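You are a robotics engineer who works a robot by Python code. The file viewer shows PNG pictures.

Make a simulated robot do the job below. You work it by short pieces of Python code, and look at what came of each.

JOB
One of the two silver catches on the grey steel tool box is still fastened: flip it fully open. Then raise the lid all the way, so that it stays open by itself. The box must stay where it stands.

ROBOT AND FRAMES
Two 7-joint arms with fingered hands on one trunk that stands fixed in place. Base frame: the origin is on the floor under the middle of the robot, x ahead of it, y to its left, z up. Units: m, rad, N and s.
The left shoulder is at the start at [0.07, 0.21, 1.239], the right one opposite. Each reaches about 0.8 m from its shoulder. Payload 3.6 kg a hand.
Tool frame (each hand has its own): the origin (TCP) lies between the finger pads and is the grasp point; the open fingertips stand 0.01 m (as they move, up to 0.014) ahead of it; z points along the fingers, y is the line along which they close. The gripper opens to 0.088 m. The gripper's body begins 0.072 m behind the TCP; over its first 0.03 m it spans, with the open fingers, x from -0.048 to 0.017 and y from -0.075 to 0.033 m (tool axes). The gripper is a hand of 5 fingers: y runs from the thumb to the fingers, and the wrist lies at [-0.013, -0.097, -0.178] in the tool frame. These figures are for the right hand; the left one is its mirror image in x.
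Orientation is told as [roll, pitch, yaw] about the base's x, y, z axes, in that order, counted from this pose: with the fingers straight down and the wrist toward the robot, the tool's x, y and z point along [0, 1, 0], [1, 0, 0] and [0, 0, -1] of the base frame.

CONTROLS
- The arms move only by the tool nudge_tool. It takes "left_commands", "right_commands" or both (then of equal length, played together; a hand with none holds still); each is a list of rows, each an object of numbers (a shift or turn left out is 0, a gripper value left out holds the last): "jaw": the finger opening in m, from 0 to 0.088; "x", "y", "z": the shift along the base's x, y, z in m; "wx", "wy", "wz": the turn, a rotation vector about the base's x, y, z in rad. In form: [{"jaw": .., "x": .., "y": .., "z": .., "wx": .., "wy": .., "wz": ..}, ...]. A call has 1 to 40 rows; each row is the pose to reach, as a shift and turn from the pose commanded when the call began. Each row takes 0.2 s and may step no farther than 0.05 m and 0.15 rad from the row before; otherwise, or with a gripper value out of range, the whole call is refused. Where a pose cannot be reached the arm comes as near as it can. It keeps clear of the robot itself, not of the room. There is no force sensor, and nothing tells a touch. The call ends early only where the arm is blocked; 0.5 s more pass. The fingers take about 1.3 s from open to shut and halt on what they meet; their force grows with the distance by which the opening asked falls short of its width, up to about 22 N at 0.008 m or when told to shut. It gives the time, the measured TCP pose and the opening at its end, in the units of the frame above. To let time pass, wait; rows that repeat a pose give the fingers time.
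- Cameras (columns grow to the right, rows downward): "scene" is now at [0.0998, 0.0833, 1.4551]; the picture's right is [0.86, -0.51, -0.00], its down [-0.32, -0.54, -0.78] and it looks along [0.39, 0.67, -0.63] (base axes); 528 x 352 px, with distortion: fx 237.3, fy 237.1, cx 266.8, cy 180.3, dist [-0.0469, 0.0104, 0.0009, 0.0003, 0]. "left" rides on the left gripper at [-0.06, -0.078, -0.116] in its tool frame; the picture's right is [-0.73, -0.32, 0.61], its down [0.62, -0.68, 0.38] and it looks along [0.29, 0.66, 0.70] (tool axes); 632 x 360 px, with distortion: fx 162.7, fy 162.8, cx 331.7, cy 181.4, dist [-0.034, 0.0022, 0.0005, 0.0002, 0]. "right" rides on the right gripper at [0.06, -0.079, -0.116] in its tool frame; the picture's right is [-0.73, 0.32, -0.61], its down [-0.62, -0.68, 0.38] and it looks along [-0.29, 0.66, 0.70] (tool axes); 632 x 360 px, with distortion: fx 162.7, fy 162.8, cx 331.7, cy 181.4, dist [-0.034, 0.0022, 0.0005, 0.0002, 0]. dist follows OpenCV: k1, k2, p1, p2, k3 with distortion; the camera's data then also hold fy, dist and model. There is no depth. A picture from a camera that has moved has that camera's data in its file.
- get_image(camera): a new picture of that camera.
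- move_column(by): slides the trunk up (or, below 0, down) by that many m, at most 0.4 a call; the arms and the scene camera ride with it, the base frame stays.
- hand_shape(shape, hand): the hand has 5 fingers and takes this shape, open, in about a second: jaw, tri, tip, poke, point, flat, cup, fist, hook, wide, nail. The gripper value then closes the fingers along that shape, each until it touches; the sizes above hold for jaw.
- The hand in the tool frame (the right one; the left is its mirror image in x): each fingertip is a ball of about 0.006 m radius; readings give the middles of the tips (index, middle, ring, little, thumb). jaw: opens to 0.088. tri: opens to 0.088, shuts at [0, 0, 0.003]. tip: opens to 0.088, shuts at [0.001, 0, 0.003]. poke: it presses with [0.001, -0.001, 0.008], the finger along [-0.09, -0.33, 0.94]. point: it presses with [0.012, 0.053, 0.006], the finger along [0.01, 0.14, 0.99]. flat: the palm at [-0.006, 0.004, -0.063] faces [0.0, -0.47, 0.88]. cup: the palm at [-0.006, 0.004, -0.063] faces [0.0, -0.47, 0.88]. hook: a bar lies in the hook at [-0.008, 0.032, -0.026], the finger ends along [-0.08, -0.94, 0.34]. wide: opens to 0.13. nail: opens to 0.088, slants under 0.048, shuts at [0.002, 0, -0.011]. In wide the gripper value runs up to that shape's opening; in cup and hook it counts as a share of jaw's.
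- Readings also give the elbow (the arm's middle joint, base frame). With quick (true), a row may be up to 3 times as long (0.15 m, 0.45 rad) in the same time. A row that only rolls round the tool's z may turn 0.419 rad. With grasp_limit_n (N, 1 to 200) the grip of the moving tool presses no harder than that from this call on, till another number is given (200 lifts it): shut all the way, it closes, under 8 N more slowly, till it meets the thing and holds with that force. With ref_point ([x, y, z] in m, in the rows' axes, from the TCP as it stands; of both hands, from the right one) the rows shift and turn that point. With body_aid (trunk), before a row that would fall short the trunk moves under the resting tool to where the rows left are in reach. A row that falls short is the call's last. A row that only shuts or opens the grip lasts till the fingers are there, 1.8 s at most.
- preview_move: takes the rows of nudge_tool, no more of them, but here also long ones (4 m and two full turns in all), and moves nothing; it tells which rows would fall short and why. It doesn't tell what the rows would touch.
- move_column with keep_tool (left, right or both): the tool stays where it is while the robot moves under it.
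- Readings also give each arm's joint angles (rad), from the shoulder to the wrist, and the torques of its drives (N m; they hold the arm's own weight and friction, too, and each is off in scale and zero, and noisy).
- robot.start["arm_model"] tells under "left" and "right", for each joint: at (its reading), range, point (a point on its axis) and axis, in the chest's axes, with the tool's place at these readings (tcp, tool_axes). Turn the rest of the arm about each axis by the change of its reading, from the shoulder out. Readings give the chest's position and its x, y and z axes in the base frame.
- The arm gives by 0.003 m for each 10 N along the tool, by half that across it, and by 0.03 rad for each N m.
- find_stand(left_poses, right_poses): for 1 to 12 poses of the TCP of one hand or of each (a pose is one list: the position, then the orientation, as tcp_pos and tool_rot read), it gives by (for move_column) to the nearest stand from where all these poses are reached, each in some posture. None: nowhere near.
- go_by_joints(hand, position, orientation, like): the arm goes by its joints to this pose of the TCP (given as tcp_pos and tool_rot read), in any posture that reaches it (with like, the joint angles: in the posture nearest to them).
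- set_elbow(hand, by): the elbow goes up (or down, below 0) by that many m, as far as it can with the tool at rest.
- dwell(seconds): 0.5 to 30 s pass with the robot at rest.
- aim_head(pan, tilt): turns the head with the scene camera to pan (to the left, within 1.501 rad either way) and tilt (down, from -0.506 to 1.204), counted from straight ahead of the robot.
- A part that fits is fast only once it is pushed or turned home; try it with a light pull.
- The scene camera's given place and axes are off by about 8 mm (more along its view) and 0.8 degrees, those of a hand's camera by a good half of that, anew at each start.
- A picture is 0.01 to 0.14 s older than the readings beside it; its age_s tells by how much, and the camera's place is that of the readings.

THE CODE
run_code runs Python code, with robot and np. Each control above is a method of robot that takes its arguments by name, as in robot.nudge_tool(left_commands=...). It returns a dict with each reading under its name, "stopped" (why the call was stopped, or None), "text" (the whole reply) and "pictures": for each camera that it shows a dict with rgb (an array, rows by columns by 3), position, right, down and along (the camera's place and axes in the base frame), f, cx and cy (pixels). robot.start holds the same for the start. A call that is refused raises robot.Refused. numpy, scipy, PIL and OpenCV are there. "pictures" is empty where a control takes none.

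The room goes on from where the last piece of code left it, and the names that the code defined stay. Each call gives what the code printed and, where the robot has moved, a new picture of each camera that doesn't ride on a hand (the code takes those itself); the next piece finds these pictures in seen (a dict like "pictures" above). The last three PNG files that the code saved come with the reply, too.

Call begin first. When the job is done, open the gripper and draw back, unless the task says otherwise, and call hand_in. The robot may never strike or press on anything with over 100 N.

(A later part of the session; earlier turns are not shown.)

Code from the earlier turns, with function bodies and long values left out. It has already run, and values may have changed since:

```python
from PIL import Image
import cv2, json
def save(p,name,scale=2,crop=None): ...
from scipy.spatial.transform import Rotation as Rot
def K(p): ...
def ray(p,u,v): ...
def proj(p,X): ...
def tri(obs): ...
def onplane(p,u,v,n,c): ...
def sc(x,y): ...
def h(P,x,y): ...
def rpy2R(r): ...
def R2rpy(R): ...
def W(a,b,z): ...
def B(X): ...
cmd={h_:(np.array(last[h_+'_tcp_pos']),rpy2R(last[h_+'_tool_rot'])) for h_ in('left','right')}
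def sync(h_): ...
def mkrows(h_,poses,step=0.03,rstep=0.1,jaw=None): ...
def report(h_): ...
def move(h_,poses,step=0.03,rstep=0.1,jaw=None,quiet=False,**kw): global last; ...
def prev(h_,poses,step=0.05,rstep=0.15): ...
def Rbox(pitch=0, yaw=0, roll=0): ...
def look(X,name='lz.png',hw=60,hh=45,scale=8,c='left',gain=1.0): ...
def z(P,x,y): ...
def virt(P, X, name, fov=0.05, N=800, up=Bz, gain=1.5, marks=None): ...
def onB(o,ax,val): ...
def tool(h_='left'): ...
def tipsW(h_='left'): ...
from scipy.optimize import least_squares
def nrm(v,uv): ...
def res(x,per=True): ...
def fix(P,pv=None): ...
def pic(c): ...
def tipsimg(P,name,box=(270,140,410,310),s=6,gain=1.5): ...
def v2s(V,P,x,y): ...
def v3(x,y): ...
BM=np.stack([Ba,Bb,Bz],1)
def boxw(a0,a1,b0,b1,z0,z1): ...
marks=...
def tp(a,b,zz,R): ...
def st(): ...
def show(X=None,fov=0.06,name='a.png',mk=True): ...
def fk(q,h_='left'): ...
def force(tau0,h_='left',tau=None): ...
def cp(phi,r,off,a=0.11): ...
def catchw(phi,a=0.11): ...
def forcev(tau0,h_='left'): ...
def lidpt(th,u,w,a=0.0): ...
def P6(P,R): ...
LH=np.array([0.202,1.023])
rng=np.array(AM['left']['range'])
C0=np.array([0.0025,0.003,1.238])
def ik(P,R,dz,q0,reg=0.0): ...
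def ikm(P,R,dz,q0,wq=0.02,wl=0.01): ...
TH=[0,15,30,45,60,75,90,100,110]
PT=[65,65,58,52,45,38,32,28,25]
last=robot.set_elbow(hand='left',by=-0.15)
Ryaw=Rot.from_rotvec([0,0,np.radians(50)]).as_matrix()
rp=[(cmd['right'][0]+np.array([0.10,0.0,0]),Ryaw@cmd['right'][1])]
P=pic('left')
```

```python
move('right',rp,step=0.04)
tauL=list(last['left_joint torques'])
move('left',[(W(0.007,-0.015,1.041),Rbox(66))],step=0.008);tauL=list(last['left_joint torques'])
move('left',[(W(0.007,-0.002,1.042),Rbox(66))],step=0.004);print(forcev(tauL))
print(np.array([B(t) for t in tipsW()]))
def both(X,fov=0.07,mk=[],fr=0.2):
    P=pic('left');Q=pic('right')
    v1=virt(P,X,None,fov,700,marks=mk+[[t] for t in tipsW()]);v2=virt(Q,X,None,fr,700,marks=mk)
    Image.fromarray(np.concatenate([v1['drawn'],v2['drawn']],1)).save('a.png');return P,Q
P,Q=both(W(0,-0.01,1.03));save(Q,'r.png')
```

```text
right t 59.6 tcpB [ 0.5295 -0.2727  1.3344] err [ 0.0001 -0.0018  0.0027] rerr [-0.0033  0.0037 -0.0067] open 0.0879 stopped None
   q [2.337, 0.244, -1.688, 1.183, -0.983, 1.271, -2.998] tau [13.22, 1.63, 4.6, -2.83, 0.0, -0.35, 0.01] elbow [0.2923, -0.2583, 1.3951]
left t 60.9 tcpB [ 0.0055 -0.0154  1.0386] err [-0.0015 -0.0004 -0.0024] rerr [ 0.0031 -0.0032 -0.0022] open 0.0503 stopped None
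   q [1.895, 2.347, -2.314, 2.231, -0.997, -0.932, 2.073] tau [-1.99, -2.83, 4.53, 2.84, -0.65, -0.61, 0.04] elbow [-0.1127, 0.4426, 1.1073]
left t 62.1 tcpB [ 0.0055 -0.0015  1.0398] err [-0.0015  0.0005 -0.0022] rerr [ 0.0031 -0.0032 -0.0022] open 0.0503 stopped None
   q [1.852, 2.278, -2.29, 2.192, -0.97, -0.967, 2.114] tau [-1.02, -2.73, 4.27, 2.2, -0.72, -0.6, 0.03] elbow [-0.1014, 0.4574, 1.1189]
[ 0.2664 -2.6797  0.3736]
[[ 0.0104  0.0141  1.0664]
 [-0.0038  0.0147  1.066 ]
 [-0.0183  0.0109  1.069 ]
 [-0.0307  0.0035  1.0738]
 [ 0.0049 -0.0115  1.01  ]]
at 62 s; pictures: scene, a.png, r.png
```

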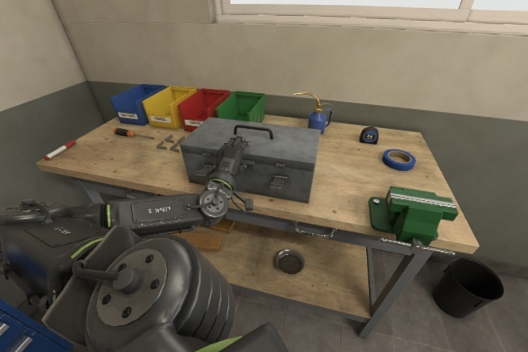

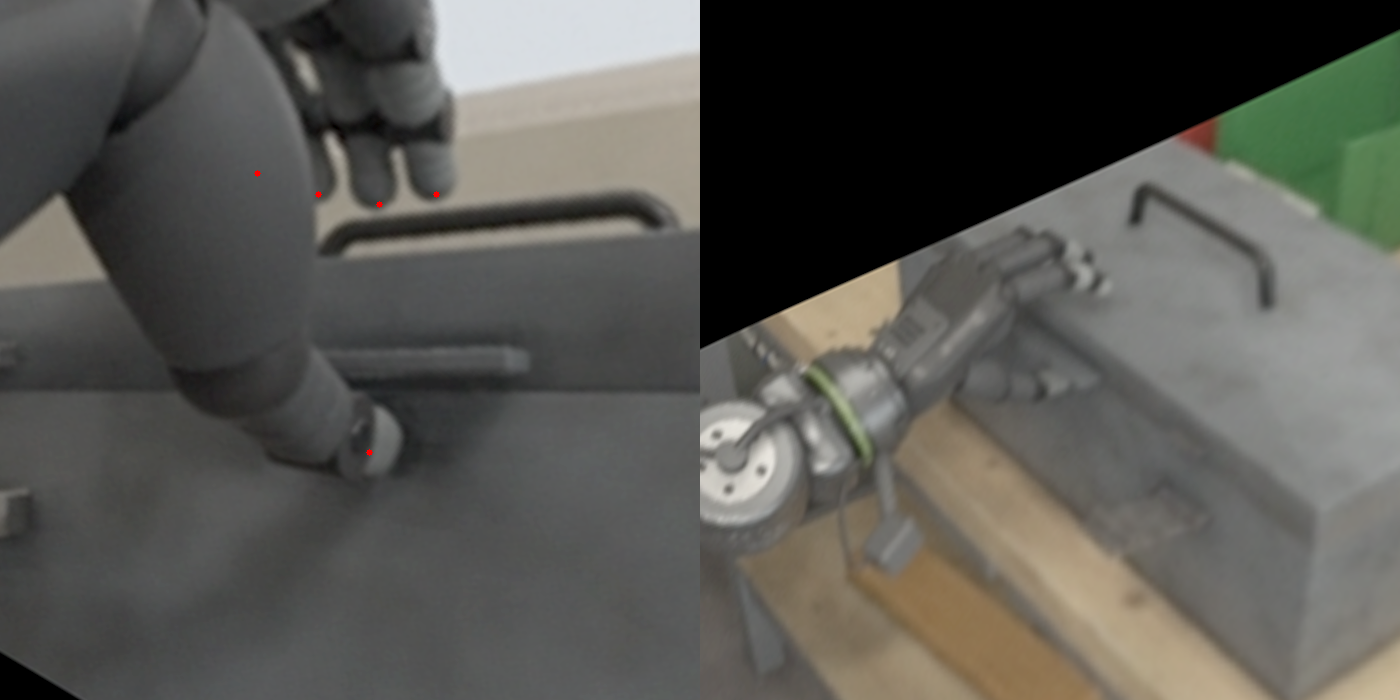

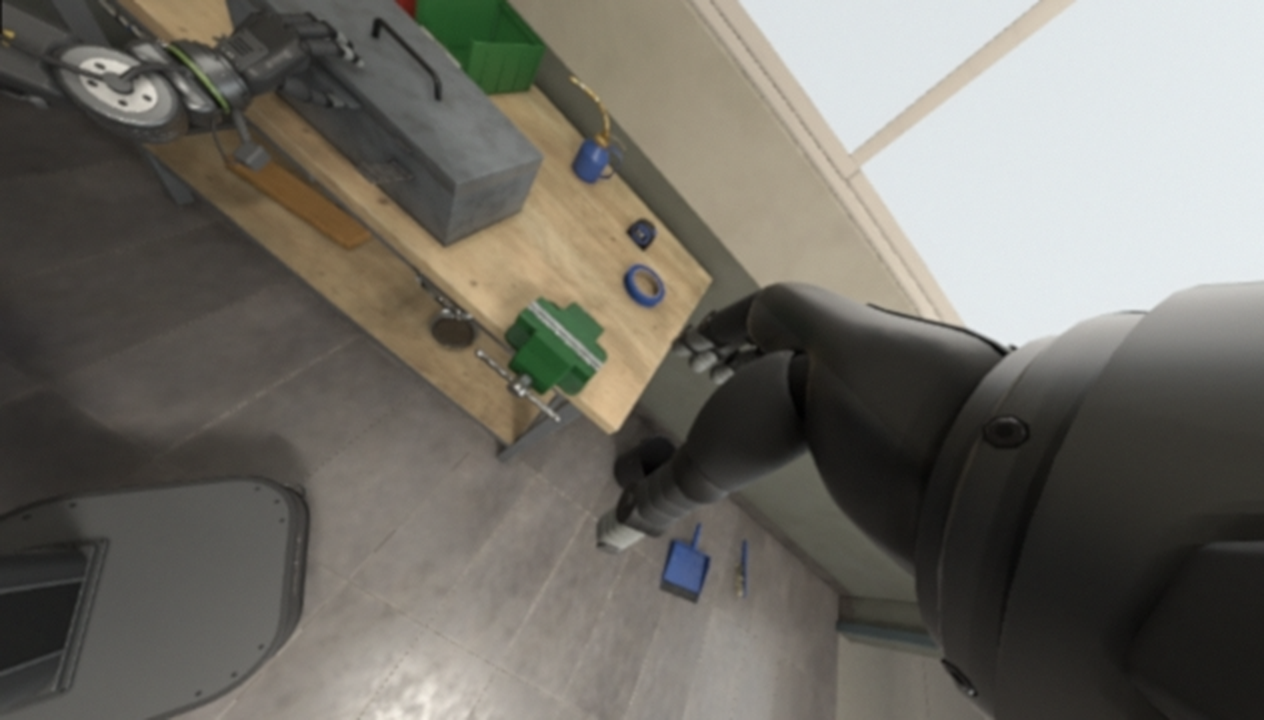

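```python
TH_T=np.array(last['left_fingertips'][4]);print(TH_T)
def thumbpose(th,u,w,pt,a=0.006):
    R=Rbox(pt);return (W(*lidpt(th,u,w,a))-R@TH_T,R)
def lidw(th):
    s=[]
    for a in(-.2,.2): s.append([W(*lidpt(th,u,w,a)) for u,w in[(0,0),(0,.026),(.1,.026),(.2,.026),(.2,0),(.1,0),(0,0)]])
    for w in(0,.026): s.append([W(*lidpt(th,0,w,a)) for a in np.linspace(-.2,.2,15)])
    s.append([W(*lidpt(th,u,.003,a)) for u,a in[(0,-.035),(-.018,-.035),(-.018,.035),(0,.035)]])
    return s
tauL=list(last['left_joint torques'])
move('left',[thumbpose(th,-0.0105,-0.005,66) for th in(0,1.5,3,4.5)],step=0.006);print(forcev(tauL),last['left_fingertips'][4])
move('left',[thumbpose(th,-0.0095,-0.005,66) for th in(6,8,10,12)],step=0.008);print(forcev(tauL),last['left_fingertips'][4])
print(np.array([B(t) for t in tipsW()]))
P,Q=both(W(*lidpt(12,0,0)),mk=lidw(11.5),fr=0.3)
```

```text
[ 0.0007 -0.0313  0.0029]
left t 63.5 tcpB [0.006  0.0001 1.0626] err [-0.0007  0.0003 -0.0019] rerr [ 0.0031 -0.0036 -0.0011] open 0.0518 stopped None
   q [1.822, 2.286, -2.201, 2.227, -0.894, -0.941, 2.061] tau [-0.86, -2.13, 5.5, 2.97, -1.39, -0.92, 0.05] elbow [-0.1022, 0.4563, 1.126]
[ 1.0072  4.4841 -3.366 ] [-0.0003, -0.0325, 0.0026]
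left t 64.9 tcpB [0.0066 0.0039 1.089 ] err [-0.0001 -0.0002 -0.0029] rerr [ 0.0021 -0.0041 -0.006 ] open 0.0518 stopped None
   q [1.787, 2.288, -2.091, 2.26, -0.787, -0.911, 1.997] tau [-0.89, -2.4, 5.87, 2.4, -1.27, -0.7, 0.03] elbow [-0.1031, 0.4593, 1.1332]
[ 0.9695  1.6116 -3.0163] [-0.0011, -0.0322, 0.0033]
[[ 0.0115  0.0196  1.1155]
 [-0.0027  0.0202  1.1152]
 [-0.0173  0.0165  1.1182]
 [-0.0296  0.0091  1.123 ]
 [ 0.0077 -0.0061  1.0582]]
at 65 s; pictures: scene, a.png
```

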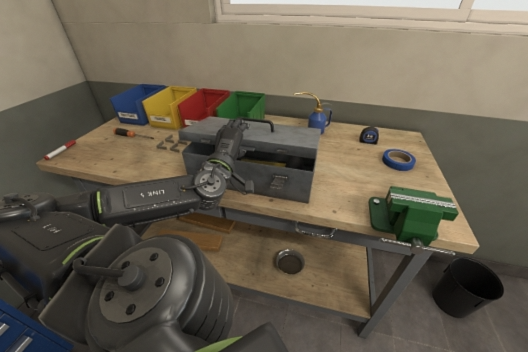

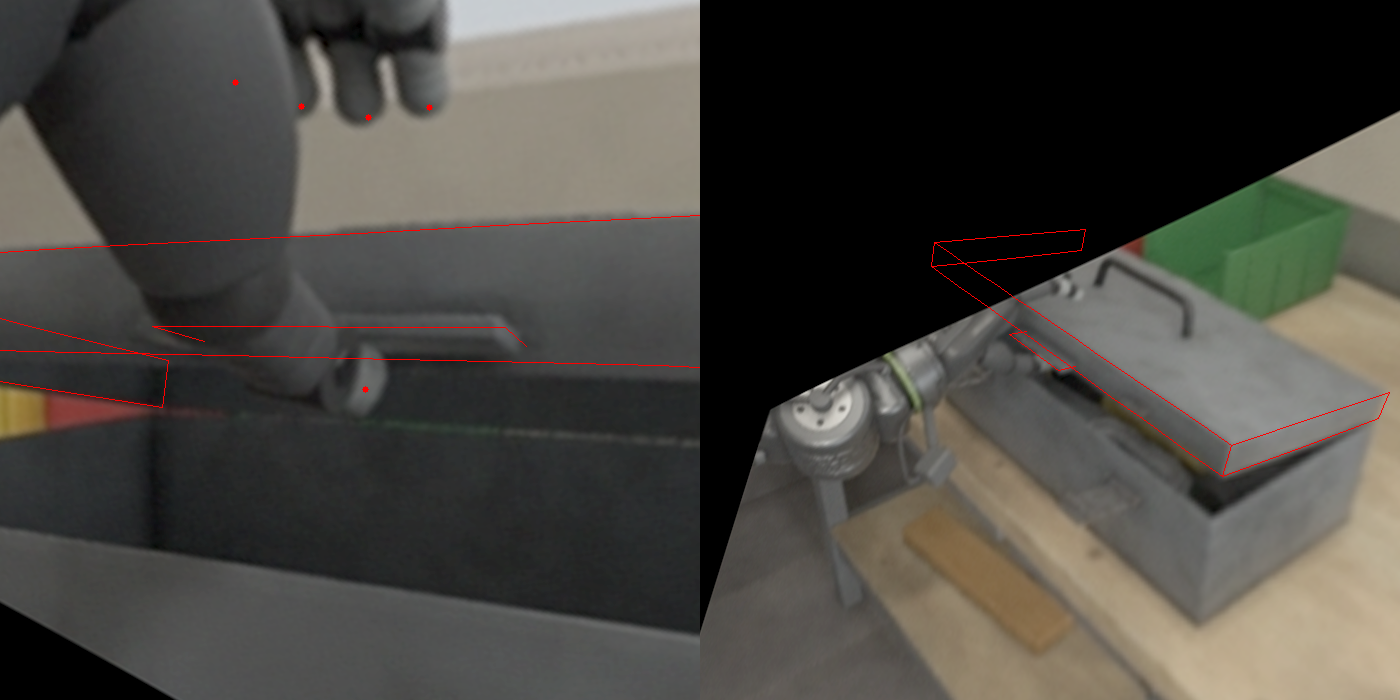

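```python
ths=np.linspace(12,30,10)[1:]
pA=[thumbpose(th,-0.0095,np.interp(th,[12,30],[-0.005,-0.008]),np.interp(th,[12,30],[66,34])) for th in ths]
prev('left',pA)
move('left',pA,step=0.008,rstep=0.04);print(last['left_fingertips'][4])
print(np.array([B(t) for t in tipsW()]))
P,Q=both(W(*lidpt(30,0,0)),mk=lidw(30),fr=0.3)
```

```text
every row is in reach
left fingertips at the last pose, as now bent (base frame): [[0.382, 0.65, 1.154], [0.372, 0.66, 1.154], [0.362, 0.669, 1.158], [0.349, 0.675, 1.167], [0.342, 0.617, 1.12]]
left t 68.9 tcpB [0.0057 0.0393 1.1398] err [-0.001   0.0001 -0.0019] rerr [ 0.0086 -0.0058  0.0002] open 0.0492 stopped None
   q [1.232, 2.178, -1.253, 2.128, 0.571, -0.78, 1.342] tau [-0.25, 2.28, 5.97, -1.33, -1.05, 0.31, 0.0] elbow [-0.0728, 0.4745, 1.2471]
[-0.0002, -0.0305, 0.0019]
[[ 0.0105  0.0665  1.1542]
 [-0.0036  0.0668  1.1536]
 [-0.0182  0.0652  1.1581]
 [-0.0305  0.0614  1.1661]
 [ 0.006   0.0152  1.121 ]]
at 69 s; pictures: scene, a.png
```

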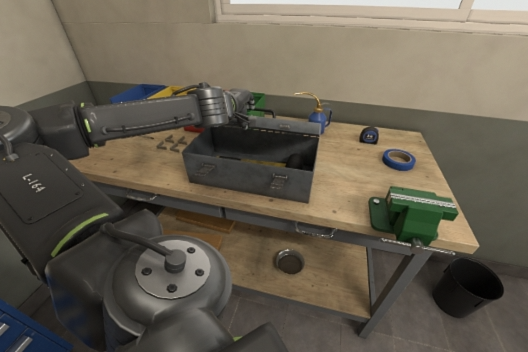

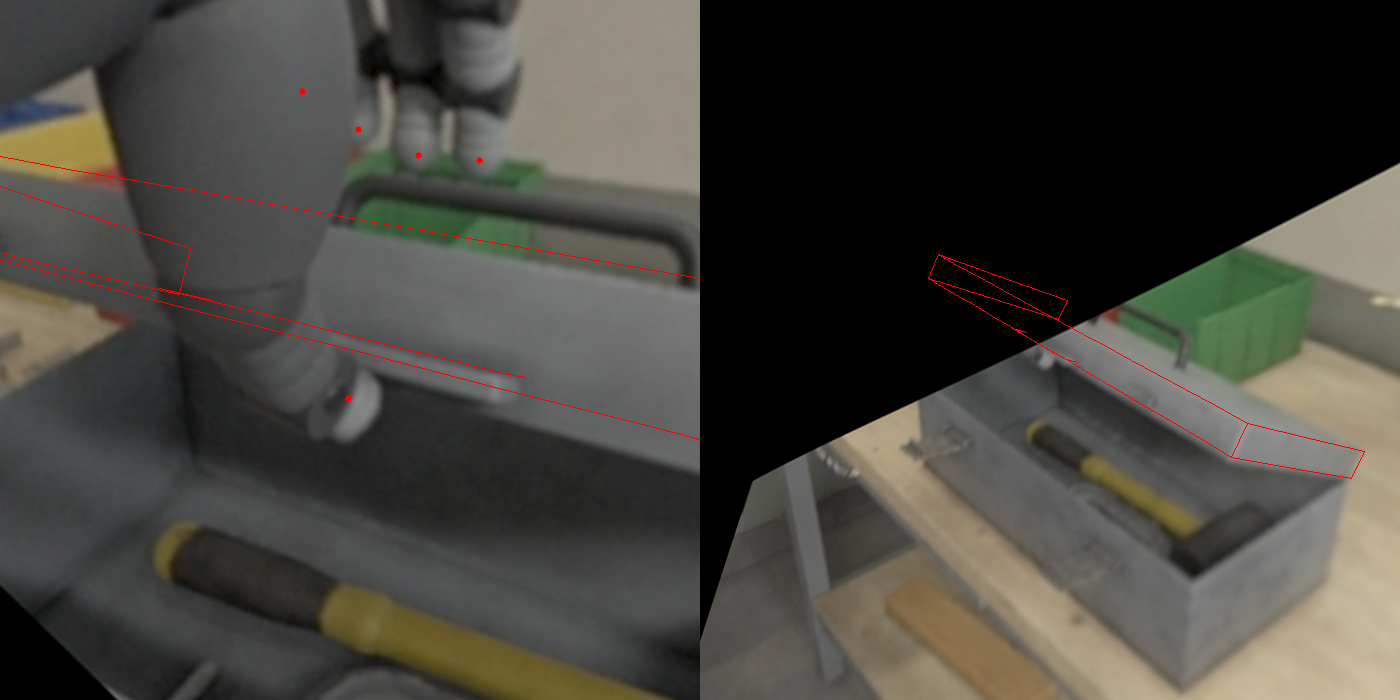

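```python
V=virt(P,W(*lidpt(30,0,0)),None,0.07,700)
Pt,Rt=tool()
for nm,q in [('tip',(352,408)),('ip',(310,395)),('prox',(272,368)),('mcp',(235,310)),('meta',(230,150))]:
    n=Rt[:,0];X=onplane(V,*q,n,Pt@n);print(nm,(X-Pt)@Rt)
def lidcoord(X,th):
    a,b,zz=B(X);t=np.radians(th);db=b-LH[0];dz=zz-LH[1]
    return np.array([a,db*np.cos(t)-dz*np.sin(t)+LH[0],db*np.sin(t)+dz*np.cos(t)])
ims=[virt(P,W(*lidpt(29,0,0,0.02)),None,0.045,500,marks=lidw(t_)+[[t] for t in tipsW()])['drawn'] for t_ in(28,28.7,29.4)]
Image.fromarray(np.concatenate(ims,1)).save('a.png')
print([lidcoord(t,28.7) for t in tipsW()])
save(P,'l.png')
```

```text
tip [-0.     -0.0309  0.0057]
ip [-0.     -0.0368 -0.0121]
prox [-0.     -0.0395 -0.0268]
mcp [-0.     -0.0385 -0.0417]
meta [-0.     -0.0253 -0.0578]
[array([0.0105, 0.0202, 0.05  ]), array([-0.0036,  0.0207,  0.0496]), array([-0.0182,  0.0171,  0.0528]), array([-0.0305,  0.01  ,  0.058 ]), array([ 0.006 , -0.0089, -0.0038])]
at 69 s; pictures: a.png, l.png
```

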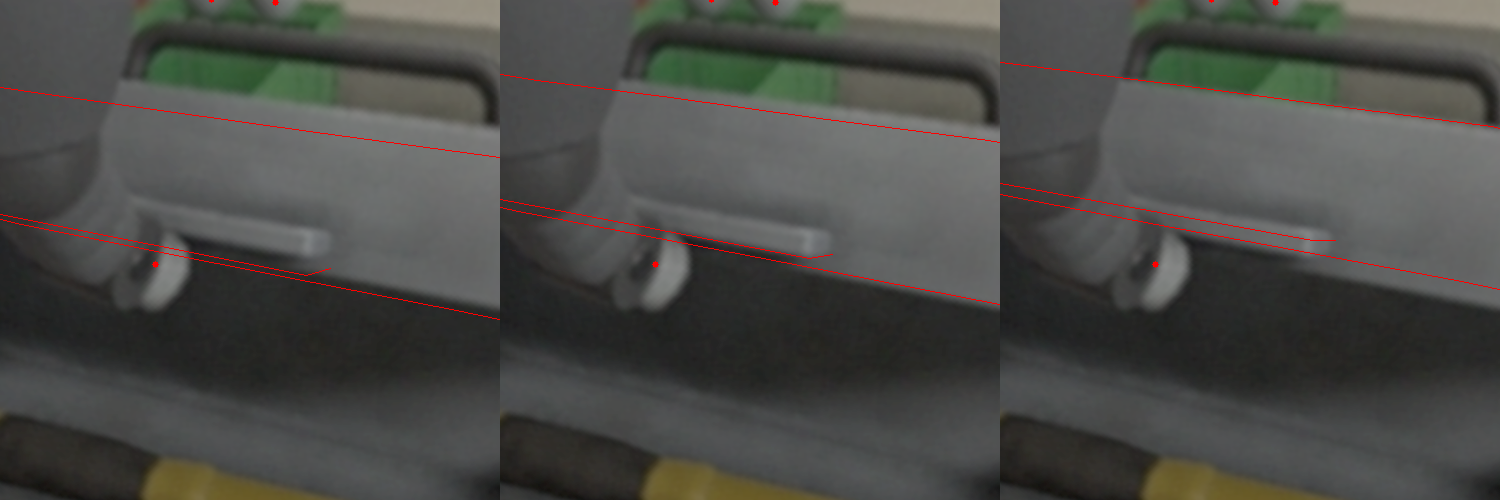

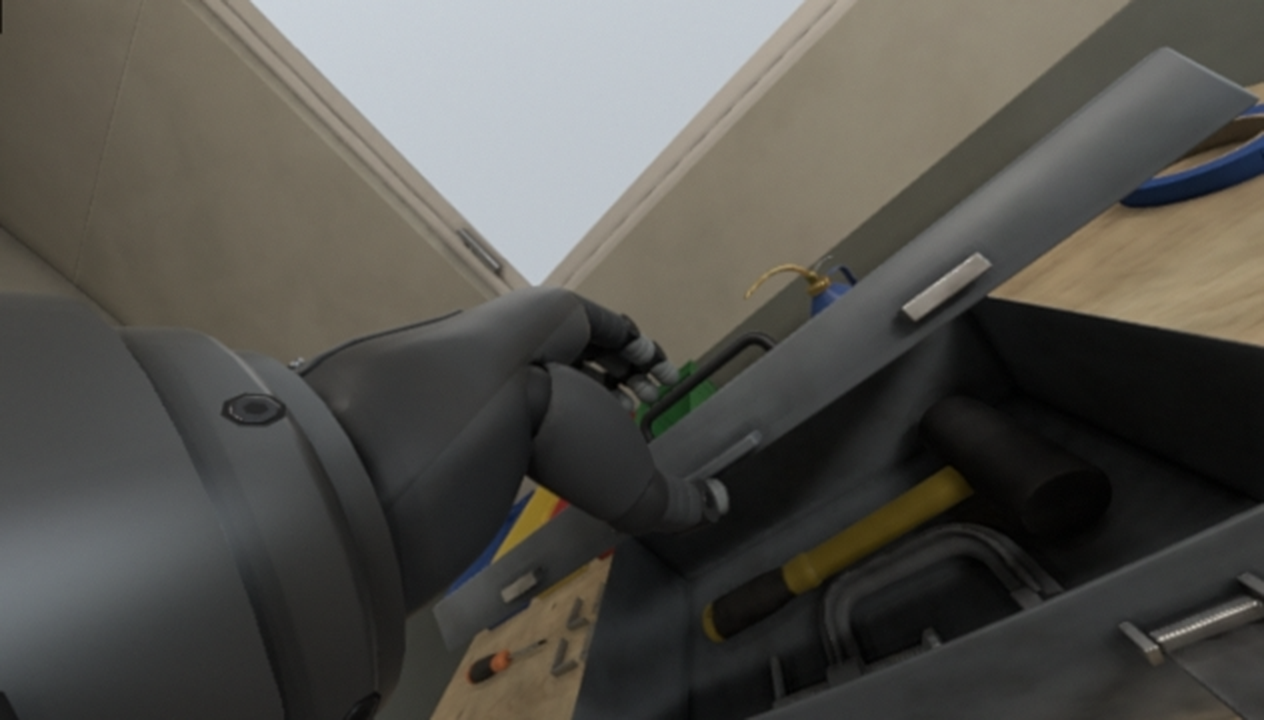

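```python
def lidw(th):
    s=[]
    for a in(-.2,.2): s.append([W(*lidpt(th,u,w,a)) for u,w in[(0,0),(0,.028),(.1,.028),(.2,.028),(.2,0),(.1,0),(0,0)]])
    for w in(0,.028): s.append([W(*lidpt(th,0,w,a)) for a in np.linspace(-.2,.2,15)])
    s.append([W(*lidpt(th,u,.003,a)) for u,a in[(0,-.035),(-.018,-.035),(-.018,.035),(0,.035)]])
    return s
TH_T=np.array([0.0005,-0.037,0.0025])
move('left',[thumbpose(30,-0.0085,-0.008,30),thumbpose(30,-0.0085,-0.008,26)],step=0.003,rstep=0.03,jaw=0.062);print(last['left_fingertips'][4],lidcoord(tipsW()[4],30))
tauL=list(last['left_joint torques'])
for u in(-0.004,0.001,0.006,0.011):
    move('left',[thumbpose(30,u,-0.008,26)],step=0.0025,quiet=True)
    F=forcev(tauL);print(u,F.round(1),last['left_fingertips'][4],lidcoord(tipsW()[4],30),last['stopped'])
    if np.linalg.norm(F)>6: break
P,Q=both(W(*lidpt(30,0,0)),mk=lidw(31),fr=0.3)
```

```text
left t 70.6 tcpB [0.0059 0.0466 1.1377] err [-0.0006 -0.0013 -0.0021] rerr [ 0.0052 -0.0045  0.0009] open 0.0642 stopped None
   q [1.108, 2.136, -1.11, 2.021, 0.857, -0.805, 1.155] tau [0.07, 2.96, 5.5, -1.77, -1.05, 0.64, 0.06] elbow [-0.0513, 0.4842, 1.2618]
[-0.0001, -0.0394, 0.0026] [ 0.0061 -0.0097 -0.0126]
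-0.004 [ 0.1 -1.5  0.7] [0.0003, -0.0386, 0.0026] [ 0.0052 -0.0049 -0.0121] None
0.001 [ 0.2  2.6 -0.9] [-0.0004, -0.036, 0.0029] [ 0.0068  0.0016 -0.0086] None
0.006 [0.3 0.3 0.3] [0.0005, -0.0378, 0.002] [ 0.0046  0.0048 -0.0112] None
0.011 [ 0.3  0.5 -0. ] [0.0008, -0.0383, 0.0025] [ 0.0051  0.0102 -0.0097] None
at 74 s; pictures: scene, a.png
```

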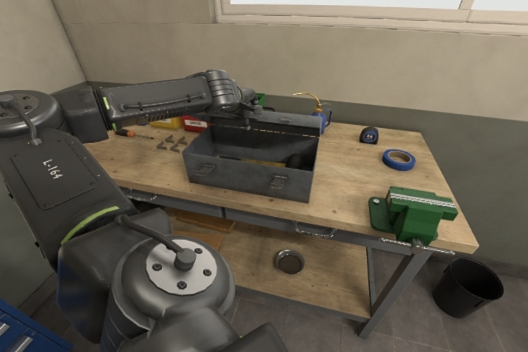

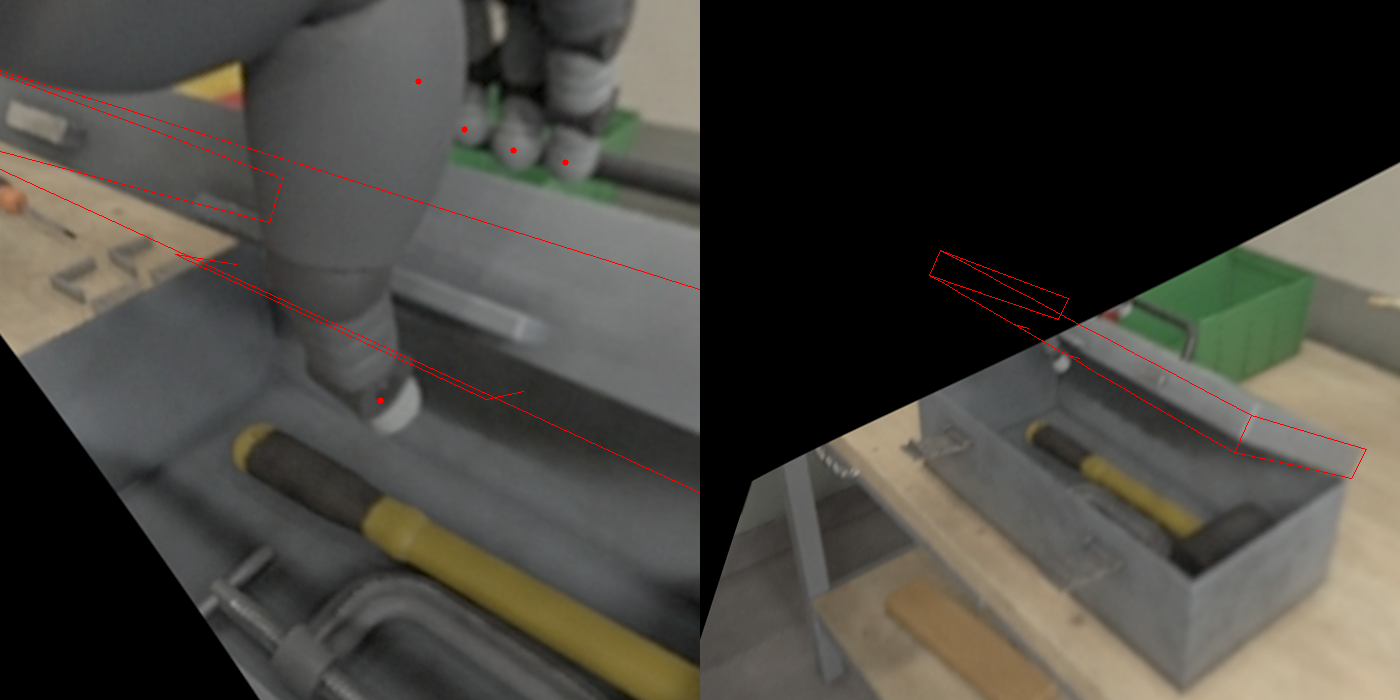

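```python
def cornerpose(th,yc,zc,pt,a=0.006):
    R=Rbox(pt);return (W(*lidpt(th,0,0.028,a))-R@np.array([0,yc,zc]),R)
print('corner in tool now',(W(*lidpt(33.5,0,0.028,0.006))-tool()[0])@tool()[1])
def lidpath(ths):
    return [cornerpose(th,np.interp(th,[33.5,60,80,105],[-0.001,0.005,0.007,0.012]),np.interp(th,[33.5,60,80,105],[-0.032,-0.021,-0.017,-0.015]),np.interp(th,[33.5,80,105],[26,26,26])) for th in ths]
prev('left',lidpath(np.arange(35,112,4)))
move('left',lidpath(np.arange(35,46,2.)),step=0.009,jaw=0.05)
move('left',lidpath(np.arange(47,56,2.)),step=0.009,jaw=0.04)
move('left',lidpath(np.arange(57,62,2.)),step=0.009,jaw=0.032)
print([lidcoord(t,61) for t in tipsW()])
P,Q=both(W(*lidpt(61,0,0)),mk=lidw(61),fr=0.3)
```

```text
corner in tool now [-0.0003 -0.0012 -0.0319]
left hand would fall short: row 19, 20 (row 19: the arm is stretched; short by 0.003 m and 0.0 rad; no clear posture reaches the last pose from here; with body_aid the robot looks for a place from which the rows are in reach)
left fingertips at the last pose, as now bent (base frame): [[0.569, 0.837, 1.194], [0.559, 0.847, 1.195], [0.548, 0.856, 1.198], [0.537, 0.863, 1.209], [0.518, 0.793, 1.162]]
left t 76.0 tcpB [0.0049 0.0899 1.1581] err [-0.0011  0.0005 -0.0024] rerr [ 0.0072 -0.0036  0.0023] open 0.0566 stopped None
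   q [1.054, 2.021, -0.997, 1.833, 0.946, -0.815, 1.011] tau [1.38, 3.93, 5.49, -1.3, -0.96, 0.78, 0.07] elbow [-0.0174, 0.4952, 1.2578]
left t 77.7 tcpB [0.0043 0.1158 1.179 ] err [-0.0017  0.0001 -0.0031] rerr [ 0.0062 -0.0036  0.0013] open 0.0472 stopped None
   q [1.021, 1.934, -0.88, 1.695, 1.016, -0.857, 0.874] tau [1.97, 4.37, 5.4, -0.57, -0.86, 0.86, 0.06] elbow [0.0027, 0.5059, 1.2492]
left t 79.0 tcpB [0.0067 0.1329 1.1907] err [ 0.0007 -0.0002 -0.0016] rerr [ 0.0062 -0.0036  0.0013] open 0.0362 stopped None
   q [1.002, 1.859, -0.799, 1.597, 1.031, -0.894, 0.787] tau [2.05, 4.4, 5.24, -0.43, -0.73, 0.84, 0.04] elbow [0.0242, 0.509, 1.2431]
[array([0.0123, 0.0273, 0.0436]), array([-0.0025,  0.026 ,  0.0427]), array([-0.0169,  0.0227,  0.0437]), array([-0.0293,  0.013 ,  0.0456]), array([ 0.0065,  0.0233, -0.0098])]
at 79 s; pictures: scene, a.png
```

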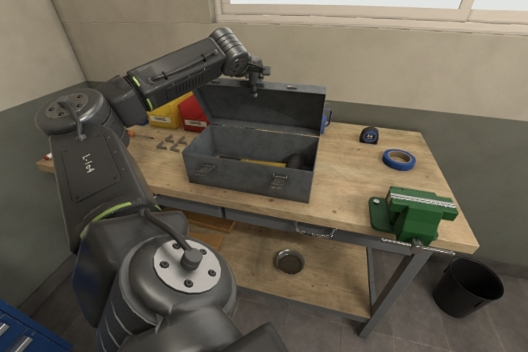

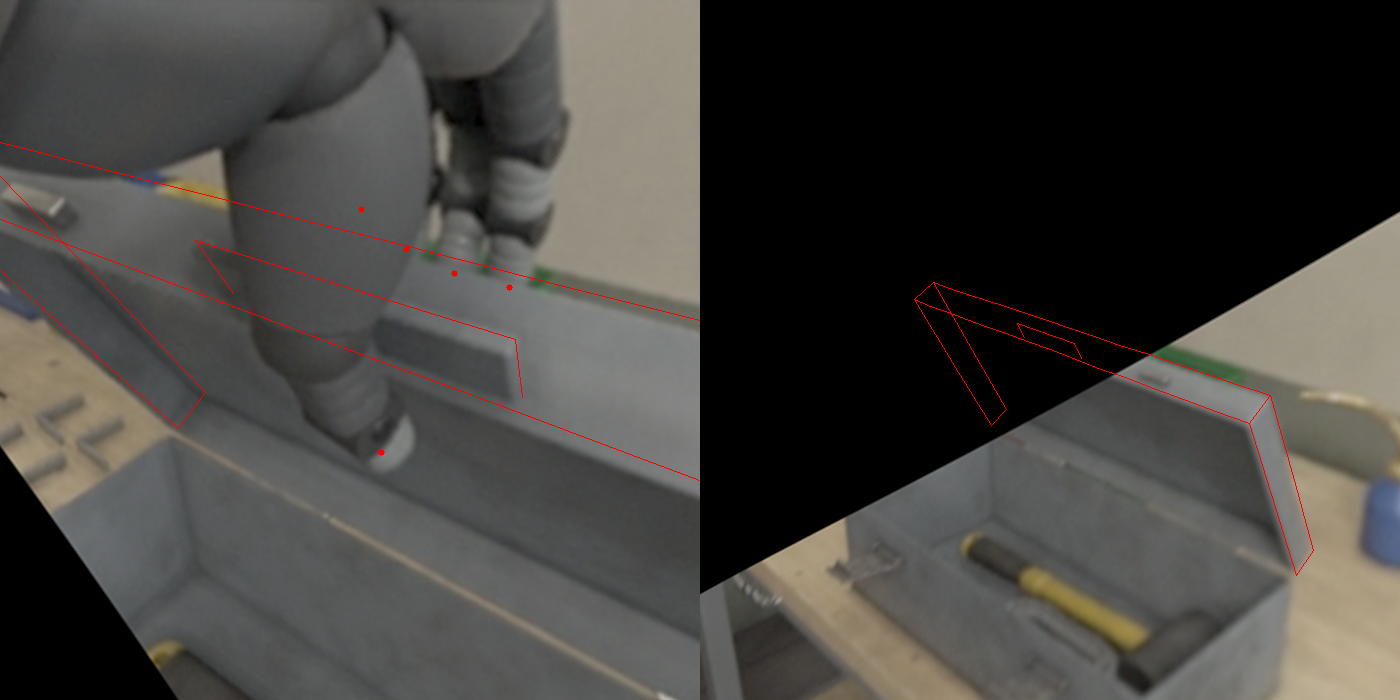

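```python
last=robot.move_column(by=0.08,keep_tool='left');report('left');sync('left');sync('right')
prev('left',lidpath(np.arange(63,118,4)))
move('left',lidpath(np.arange(63,74,2.)),step=0.009,jaw=0.028)
move('left',lidpath(np.arange(74.5,86,1.5)),step=0.009)
print([lidcoord(t,85) for t in tipsW()])
P,Q=both(W(*lidpt(85,0,0)),mk=lidw(85),fr=0.3)
```

```text
left t 81.1 tcpB [0.0071 0.1332 1.1904] err [ 0.0011  0.0001 -0.0019] rerr [ 0.0052 -0.0018  0.0022] open 0.0335 stopped None
   q [1.012, 1.888, -1.063, 1.669, 0.848, -0.714, 1.047] tau [2.26, 4.91, 5.58, -0.61, -0.67, 0.56, 0.02] elbow [0.017, 0.5085, 1.3172]
left hand would fall short: row 13, 14 (row 13: the arm is stretched; short by 0.006 m and 0.0 rad; no clear posture reaches the last pose from here; with body_aid the robot looks for a place from which the rows are in reach)
left fingertips at the last pose, as now bent (base frame): [[0.569, 0.837, 1.182], [0.558, 0.846, 1.183], [0.548, 0.856, 1.186], [0.537, 0.863, 1.196], [0.536, 0.811, 1.164]]
left t 83.4 tcpB [0.004  0.1728 1.2047] err [-0.002   0.0007 -0.0004] rerr [ 0.0012 -0.0009  0.0037] open 0.0287 stopped None
   q [1.0, 1.754, -0.939, 1.459, 0.941, -0.744, 0.831] tau [3.28, 4.63, 5.55, 0.1, -0.55, 0.61, 0.0] elbow [0.0536, 0.5136, 1.2996]
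left t 85.6 tcpB [0.0052 0.2132 1.2092] err [-0.0008  0.0008  0.001 ] rerr [ 0.0012 -0.0027  0.0028] open 0.0276 stopped None
   q [1.038, 1.581, -0.833, 1.22, 0.962, -0.775, 0.606] tau [4.09, 4.96, 5.11, 0.83, -0.39, 0.67, -0.01] elbow [0.0956, 0.5189, 1.2752]
[array([0.0098, 0.0136, 0.0475]), array([-0.0039,  0.0134,  0.0466]), array([-0.0176,  0.0108,  0.0471]), array([-0.0303, -0.0002,  0.0445]), array([0.0055, 0.0269, 0.0086])]
at 86 s; pictures: scene, a.png
```

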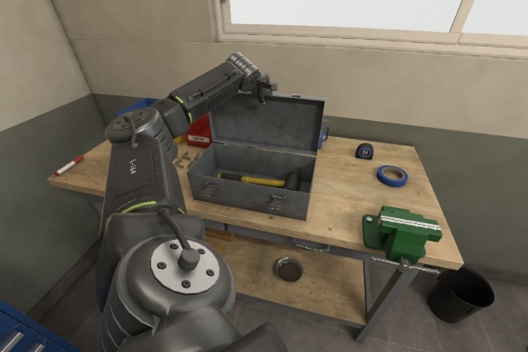

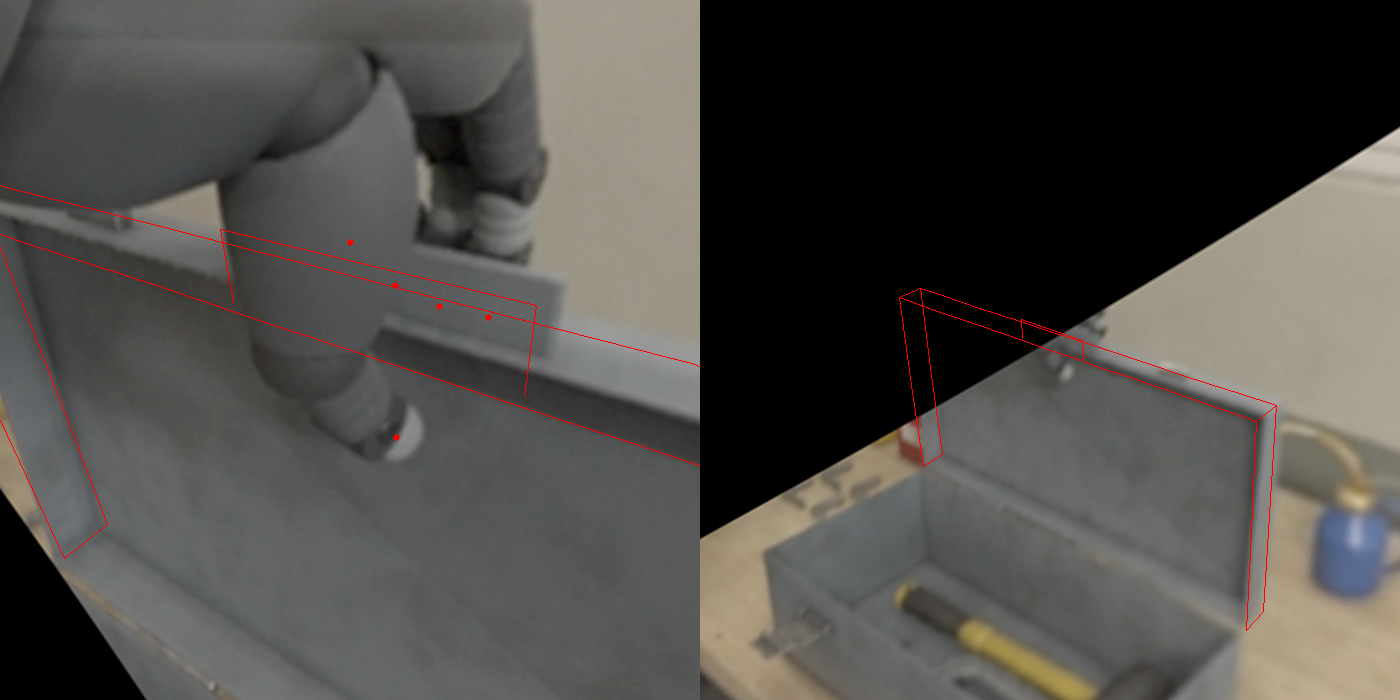

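```python
IDX=np.array(last['left_fingertips'][0]);print(IDX,lidcoord(tipsW()[0],88.5),lidcoord(tipsW()[4],88.5))
def idxpose(th,u,w,pt,a=0.011):
    R=Rbox(pt);return (W(*lidpt(th,u,w,a))-R@IDX,R)
def path2(ths): return [idxpose(th,0.016,0.036,np.interp(th,[88,100,115],[26,26,32])) for th in ths]
prev('left',path2(np.arange(90,120,2)))
tauL=list(last['left_joint torques'])
move('left',path2(np.arange(89.5,96.1,1.3)),step=0.009);print(forcev(tauL),last['left_fingertips'])
P=pic('left');ims=[virt(P,W(*lidpt(96,0,0)),None,0.07,600,marks=lidw(96))['drawn']]
move('left',path2(np.arange(97,100.1,1.)),step=0.009);print(forcev(tauL),last['left_fingertips'])
P=pic('left');ims+=[virt(P,W(*lidpt(100,0,0)),None,0.07,600,marks=lidw(100))['drawn']]
Q=pic('right');ims+=[virt(Q,W(*lidpt(100,0.1,0,0.1)),None,0.25,600,marks=lidw(100))['drawn']]
Image.fromarray(np.concatenate(ims,1)).save('a.png')
```

```text
[-0.0047  0.0202  0.0036] [0.0098 0.011  0.0359] [ 0.0055  0.0267 -0.0021]
every row is in reach
left fingertips at the last pose, as now bent (base frame): [[0.563, 0.83, 1.17], [0.552, 0.84, 1.171], [0.542, 0.849, 1.174], [0.53, 0.855, 1.183], [0.534, 0.809, 1.15]]
left t 87.4 tcpB [0.0043 0.2368 1.2001] err [-0.002  -0.0007  0.0015] rerr [-0.0018 -0.0018  0.0012] open 0.0276 stopped None
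   q [1.089, 1.456, -0.792, 1.037, 0.955, -0.764, 0.456] tau [4.79, 4.12, 4.16, 1.34, -0.26, 0.59, 0.0] elbow [0.1298, 0.5109, 1.2574]
[-1.2566  0.5691  0.245 ] [[-0.0047, 0.0202, 0.0036], [0.009, 0.0195, 0.0031], [0.0233, 0.0202, 0.0002], [0.0354, 0.0225, -0.0104], [-0.0002, -0.0209, 0.002]]
left t 88.6 tcpB [0.0058 0.2507 1.1955] err [-0.0005  0.0007  0.0012] rerr [-0.0018 -0.0036  0.0003] open 0.0276 stopped None
   q [1.133, 1.391, -0.775, 0.937, 0.946, -0.756, 0.375] tau [4.81, 3.74, 3.76, 1.97, -0.24, 0.67, 0.07] elbow [0.1453, 0.5069, 1.2542]
[-2.1886  2.1531  0.1428] [[-0.0047, 0.0202, 0.0036], [0.009, 0.0195, 0.0031], [0.0233, 0.0202, 0.0002], [0.0354, 0.0225, -0.0104], [-0.0002, -0.0209, 0.002]]
at 89 s; pictures: scene, a.png
```

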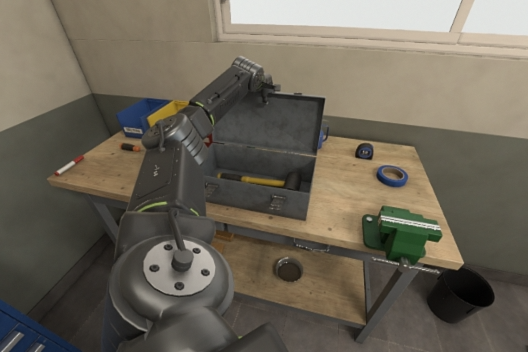

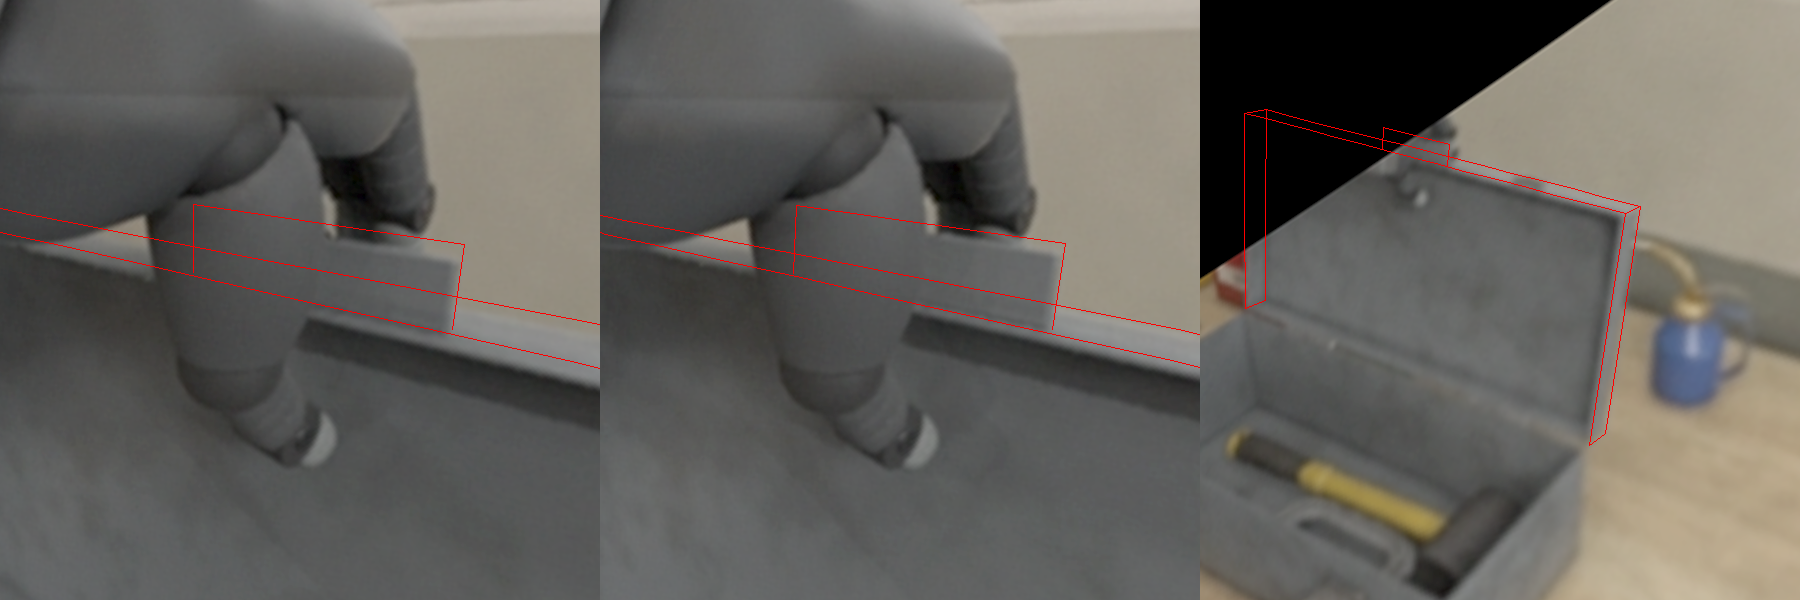

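```python
def path2(ths): return [idxpose(th,0.019,0.036,np.interp(th,[88,100,115],[26,26,32])) for th in ths]
def lidstep(ths):
    ims=[];Qp=pic('right')
    for th in ths:
        tauL=list(last['left_joint torques'])
        move('left',path2([th]),step=0.004,quiet=True)
        P=pic('left');Q=pic('right')
        # shift of the lid's right edge in the right camera
        X=W(*lidpt(th,0.02,0.014,0.2))
        g=[cv2.cvtColor(virt(q,X,None,0.05,100,gain=1)['rgb'],cv2.COLOR_RGB2GRAY).astype(np.float32) for q in(Qp,Q)]
        M=np.eye(2,3,dtype=np.float32);cc,M=cv2.findTransformECC(g[0],g[1],M,cv2.MOTION_TRANSLATION,(3,100,1e-5),None,5)
        Qp=Q
        print(th,'shift mm',M[:,2].round(1),'F',forcev(tauL).round(1),last['left_fingertips'][4],last['left_fingertips'][0],last['stopped'])
        ims.append(virt(P,W(*lidpt(th,0,0)),None,0.07,500,marks=lidw(th))['drawn'])
        if np.linalg.norm(M[:,2])<2.5 or last['stopped']: break
    Image.fromarray(np.concatenate(ims,1)).save('a.png')
    virt(Q,W(*lidpt(th,0.1,0,0.1)),'b.png',0.25,700,marks=lidw(th))
lidstep([102,104,106])
```

```text
102 shift mm [ 1.1 -0.4] F [ 0.6  2.8 -0.4] [-0.0002, -0.0209, 0.002] [-0.0047, 0.0202, 0.0036] None
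at 89 s; pictures: scene, a.png, b.png
```

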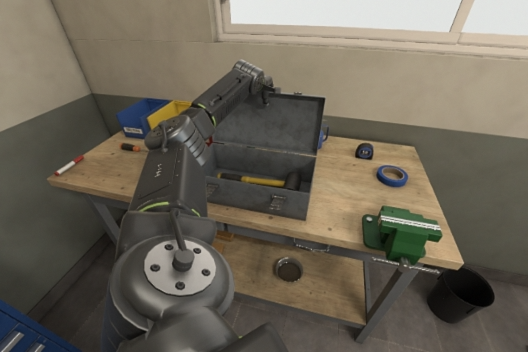

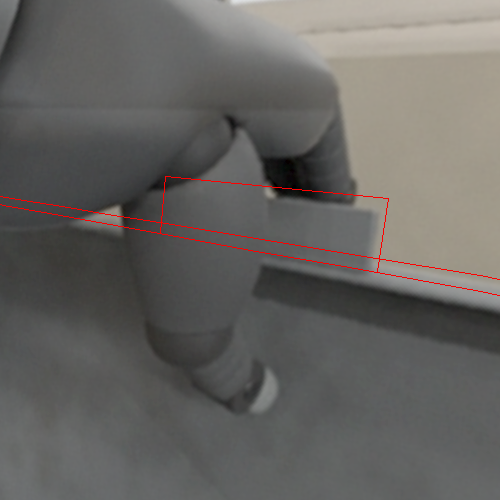

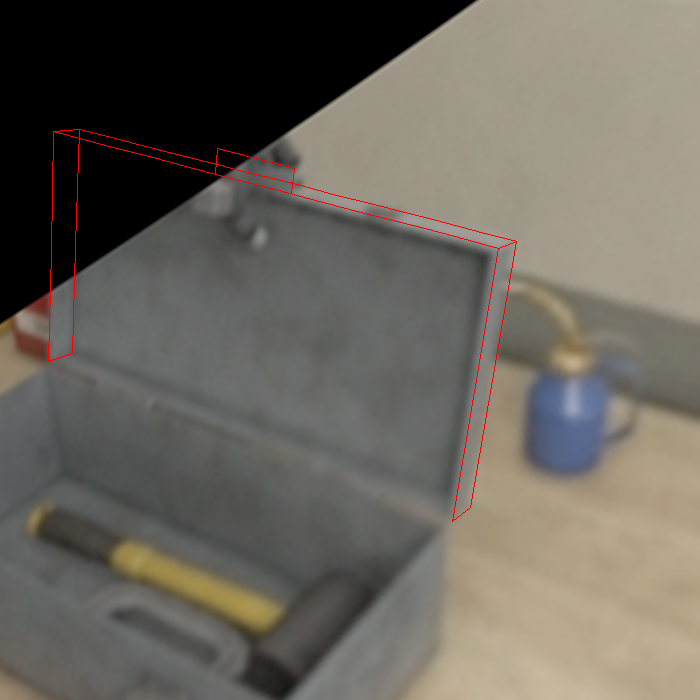

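```python
Qref=pic('right');Sref=pic('scene')
def shift(Qa,Qb,X,fov=0.05):
    g=[cv2.cvtColor(virt(q,X,None,fov,100,gain=1)['rgb'],cv2.COLOR_RGB2GRAY).astype(np.float32) for q in(Qa,Qb)]
    M=np.eye(2,3,dtype=np.float32);cc,M=cv2.findTransformECC(g[0],g[1],M,cv2.MOTION_TRANSLATION,(3,100,1e-5),None,5)
    return (M[:,2]*fov*20).round(1)
tauL=list(last['left_joint torques']);T0=np.array(last['left_fingertips'][4]);ims=[]
for th in(103,104,105):
    move('left',path2([th]),step=0.004,quiet=True)
    P=pic('left');Q=pic('right');F=forcev(tauL)
    print(th,'lid',shift(Qref,Q,W(*lidpt(100,0.02,0.014,0.2))),'box foot',shift(Qref,Q,W(0.2,0,0.91)),'F',F.round(1),last['left_fingertips'][4],'err',(tool()[0]-cmd['left'][0])@BM,last['left_joint torques'])
    ims.append(virt(P,W(*lidpt(100,0,0)),None,0.07,500,marks=lidw(100))['drawn'])
    if np.linalg.norm(np.array(last['left_fingertips'][4])-T0)>0.001 or last['stopped']: break
Image.fromarray(np.concatenate(ims,1)).save('a.png')
```

```text
103 lid [ 1.1 -0.3] box foot [-0.1 -0.2] F [-0.7 -1.2  0.2] [-0.0002, -0.0209, 0.002] err [-0.0006  0.0021 -0.0006] [4.97, 3.85, 3.5, 2.08, -0.24, 0.53, 0.07]
104 lid [ 2.2 -0.6] box foot [0.1 0. ] F [-0.4 -3.3  0.1] [-0.0002, -0.0209, 0.002] err [-0.0009  0.0022  0.0004] [5.38, 3.88, 3.57, 1.73, -0.21, 0.57, 0.02]
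105 lid [ 3.1 -1. ] box foot [ 0.1 -0.1] F [-0.7  2.4 -0.3] [-0.0002, -0.0209, 0.002] err [-0.0002  0.0013  0.0009] [4.86, 4.36, 3.43, 2.46, -0.06, 0.55, 0.04]
at 92 s; pictures: scene, a.png
```

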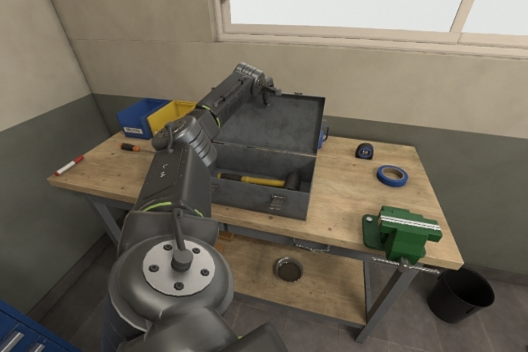

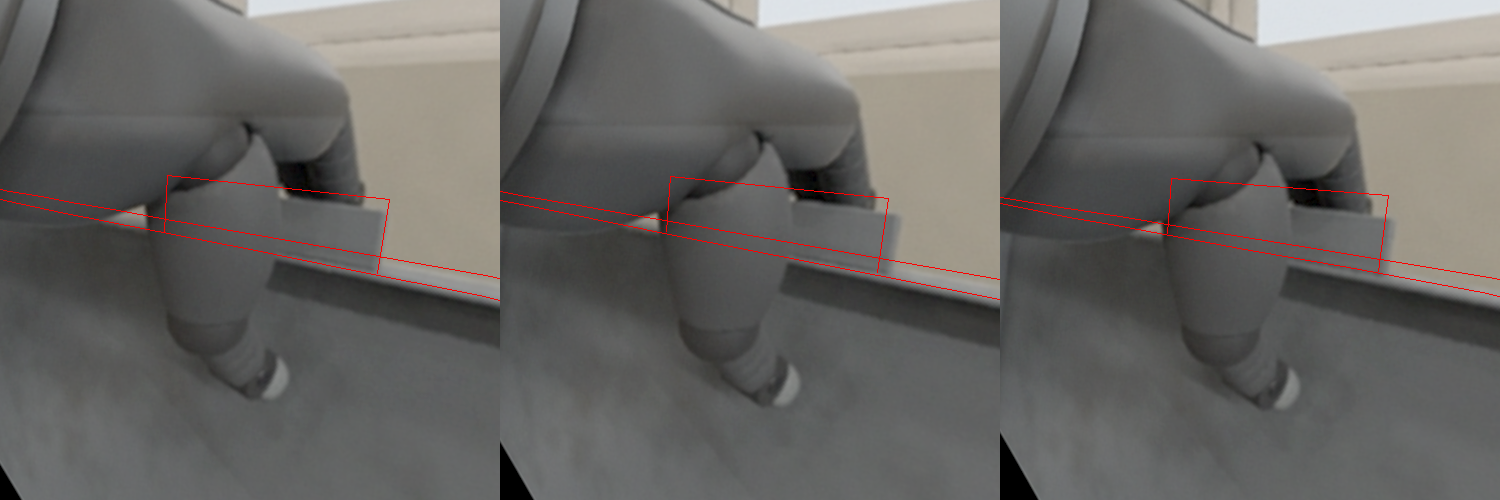

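```python
def lidstep(ths):
    ims=[];Qp=pic('right');T0=np.array(last['left_fingertips'][4])
    for th in ths:
        move('left',path2([th]),step=0.004,quiet=True)
        P=pic('left');Q=pic('right');s_=shift(Qp,Q,W(*lidpt(th,0.02,0.014,0.2)));Qp=Q
        print(th,'lid step',s_,'box foot',shift(Qref,Q,W(0.2,0,0.91)),last['left_fingertips'][4],'err',(tool()[0]-cmd['left'][0])@BM,last['left_joint torques'],last['left_joint angles'][3])
        ims.append(virt(P,W(*lidpt(th,0,0)),None,0.07,450,marks=lidw(th))['drawn'])
        if np.linalg.norm(np.array(last['left_fingertips'][4])-T0)>0.001 or last['stopped'] or np.linalg.norm(s_)<0.6: break
    Image.fromarray(np.concatenate(ims[-4:],1)).save('a.png')
    virt(Q,W(*lidpt(th,0.1,0,0.1)),'b.png',0.25,700,marks=lidw(th))
lidstep([106.5,108,109.5,111,112.5])
```

```text
106.5 lid step [ 0.4 -0. ] box foot [0.1 0.1] [-0.0002, -0.0209, 0.002] err [-0.0016 -0.0008  0.0013] [5.78, 3.43, 3.46, 2.23, -0.27, 0.81, 0.06] 0.812
at 93 s; pictures: scene, a.png, b.png
```

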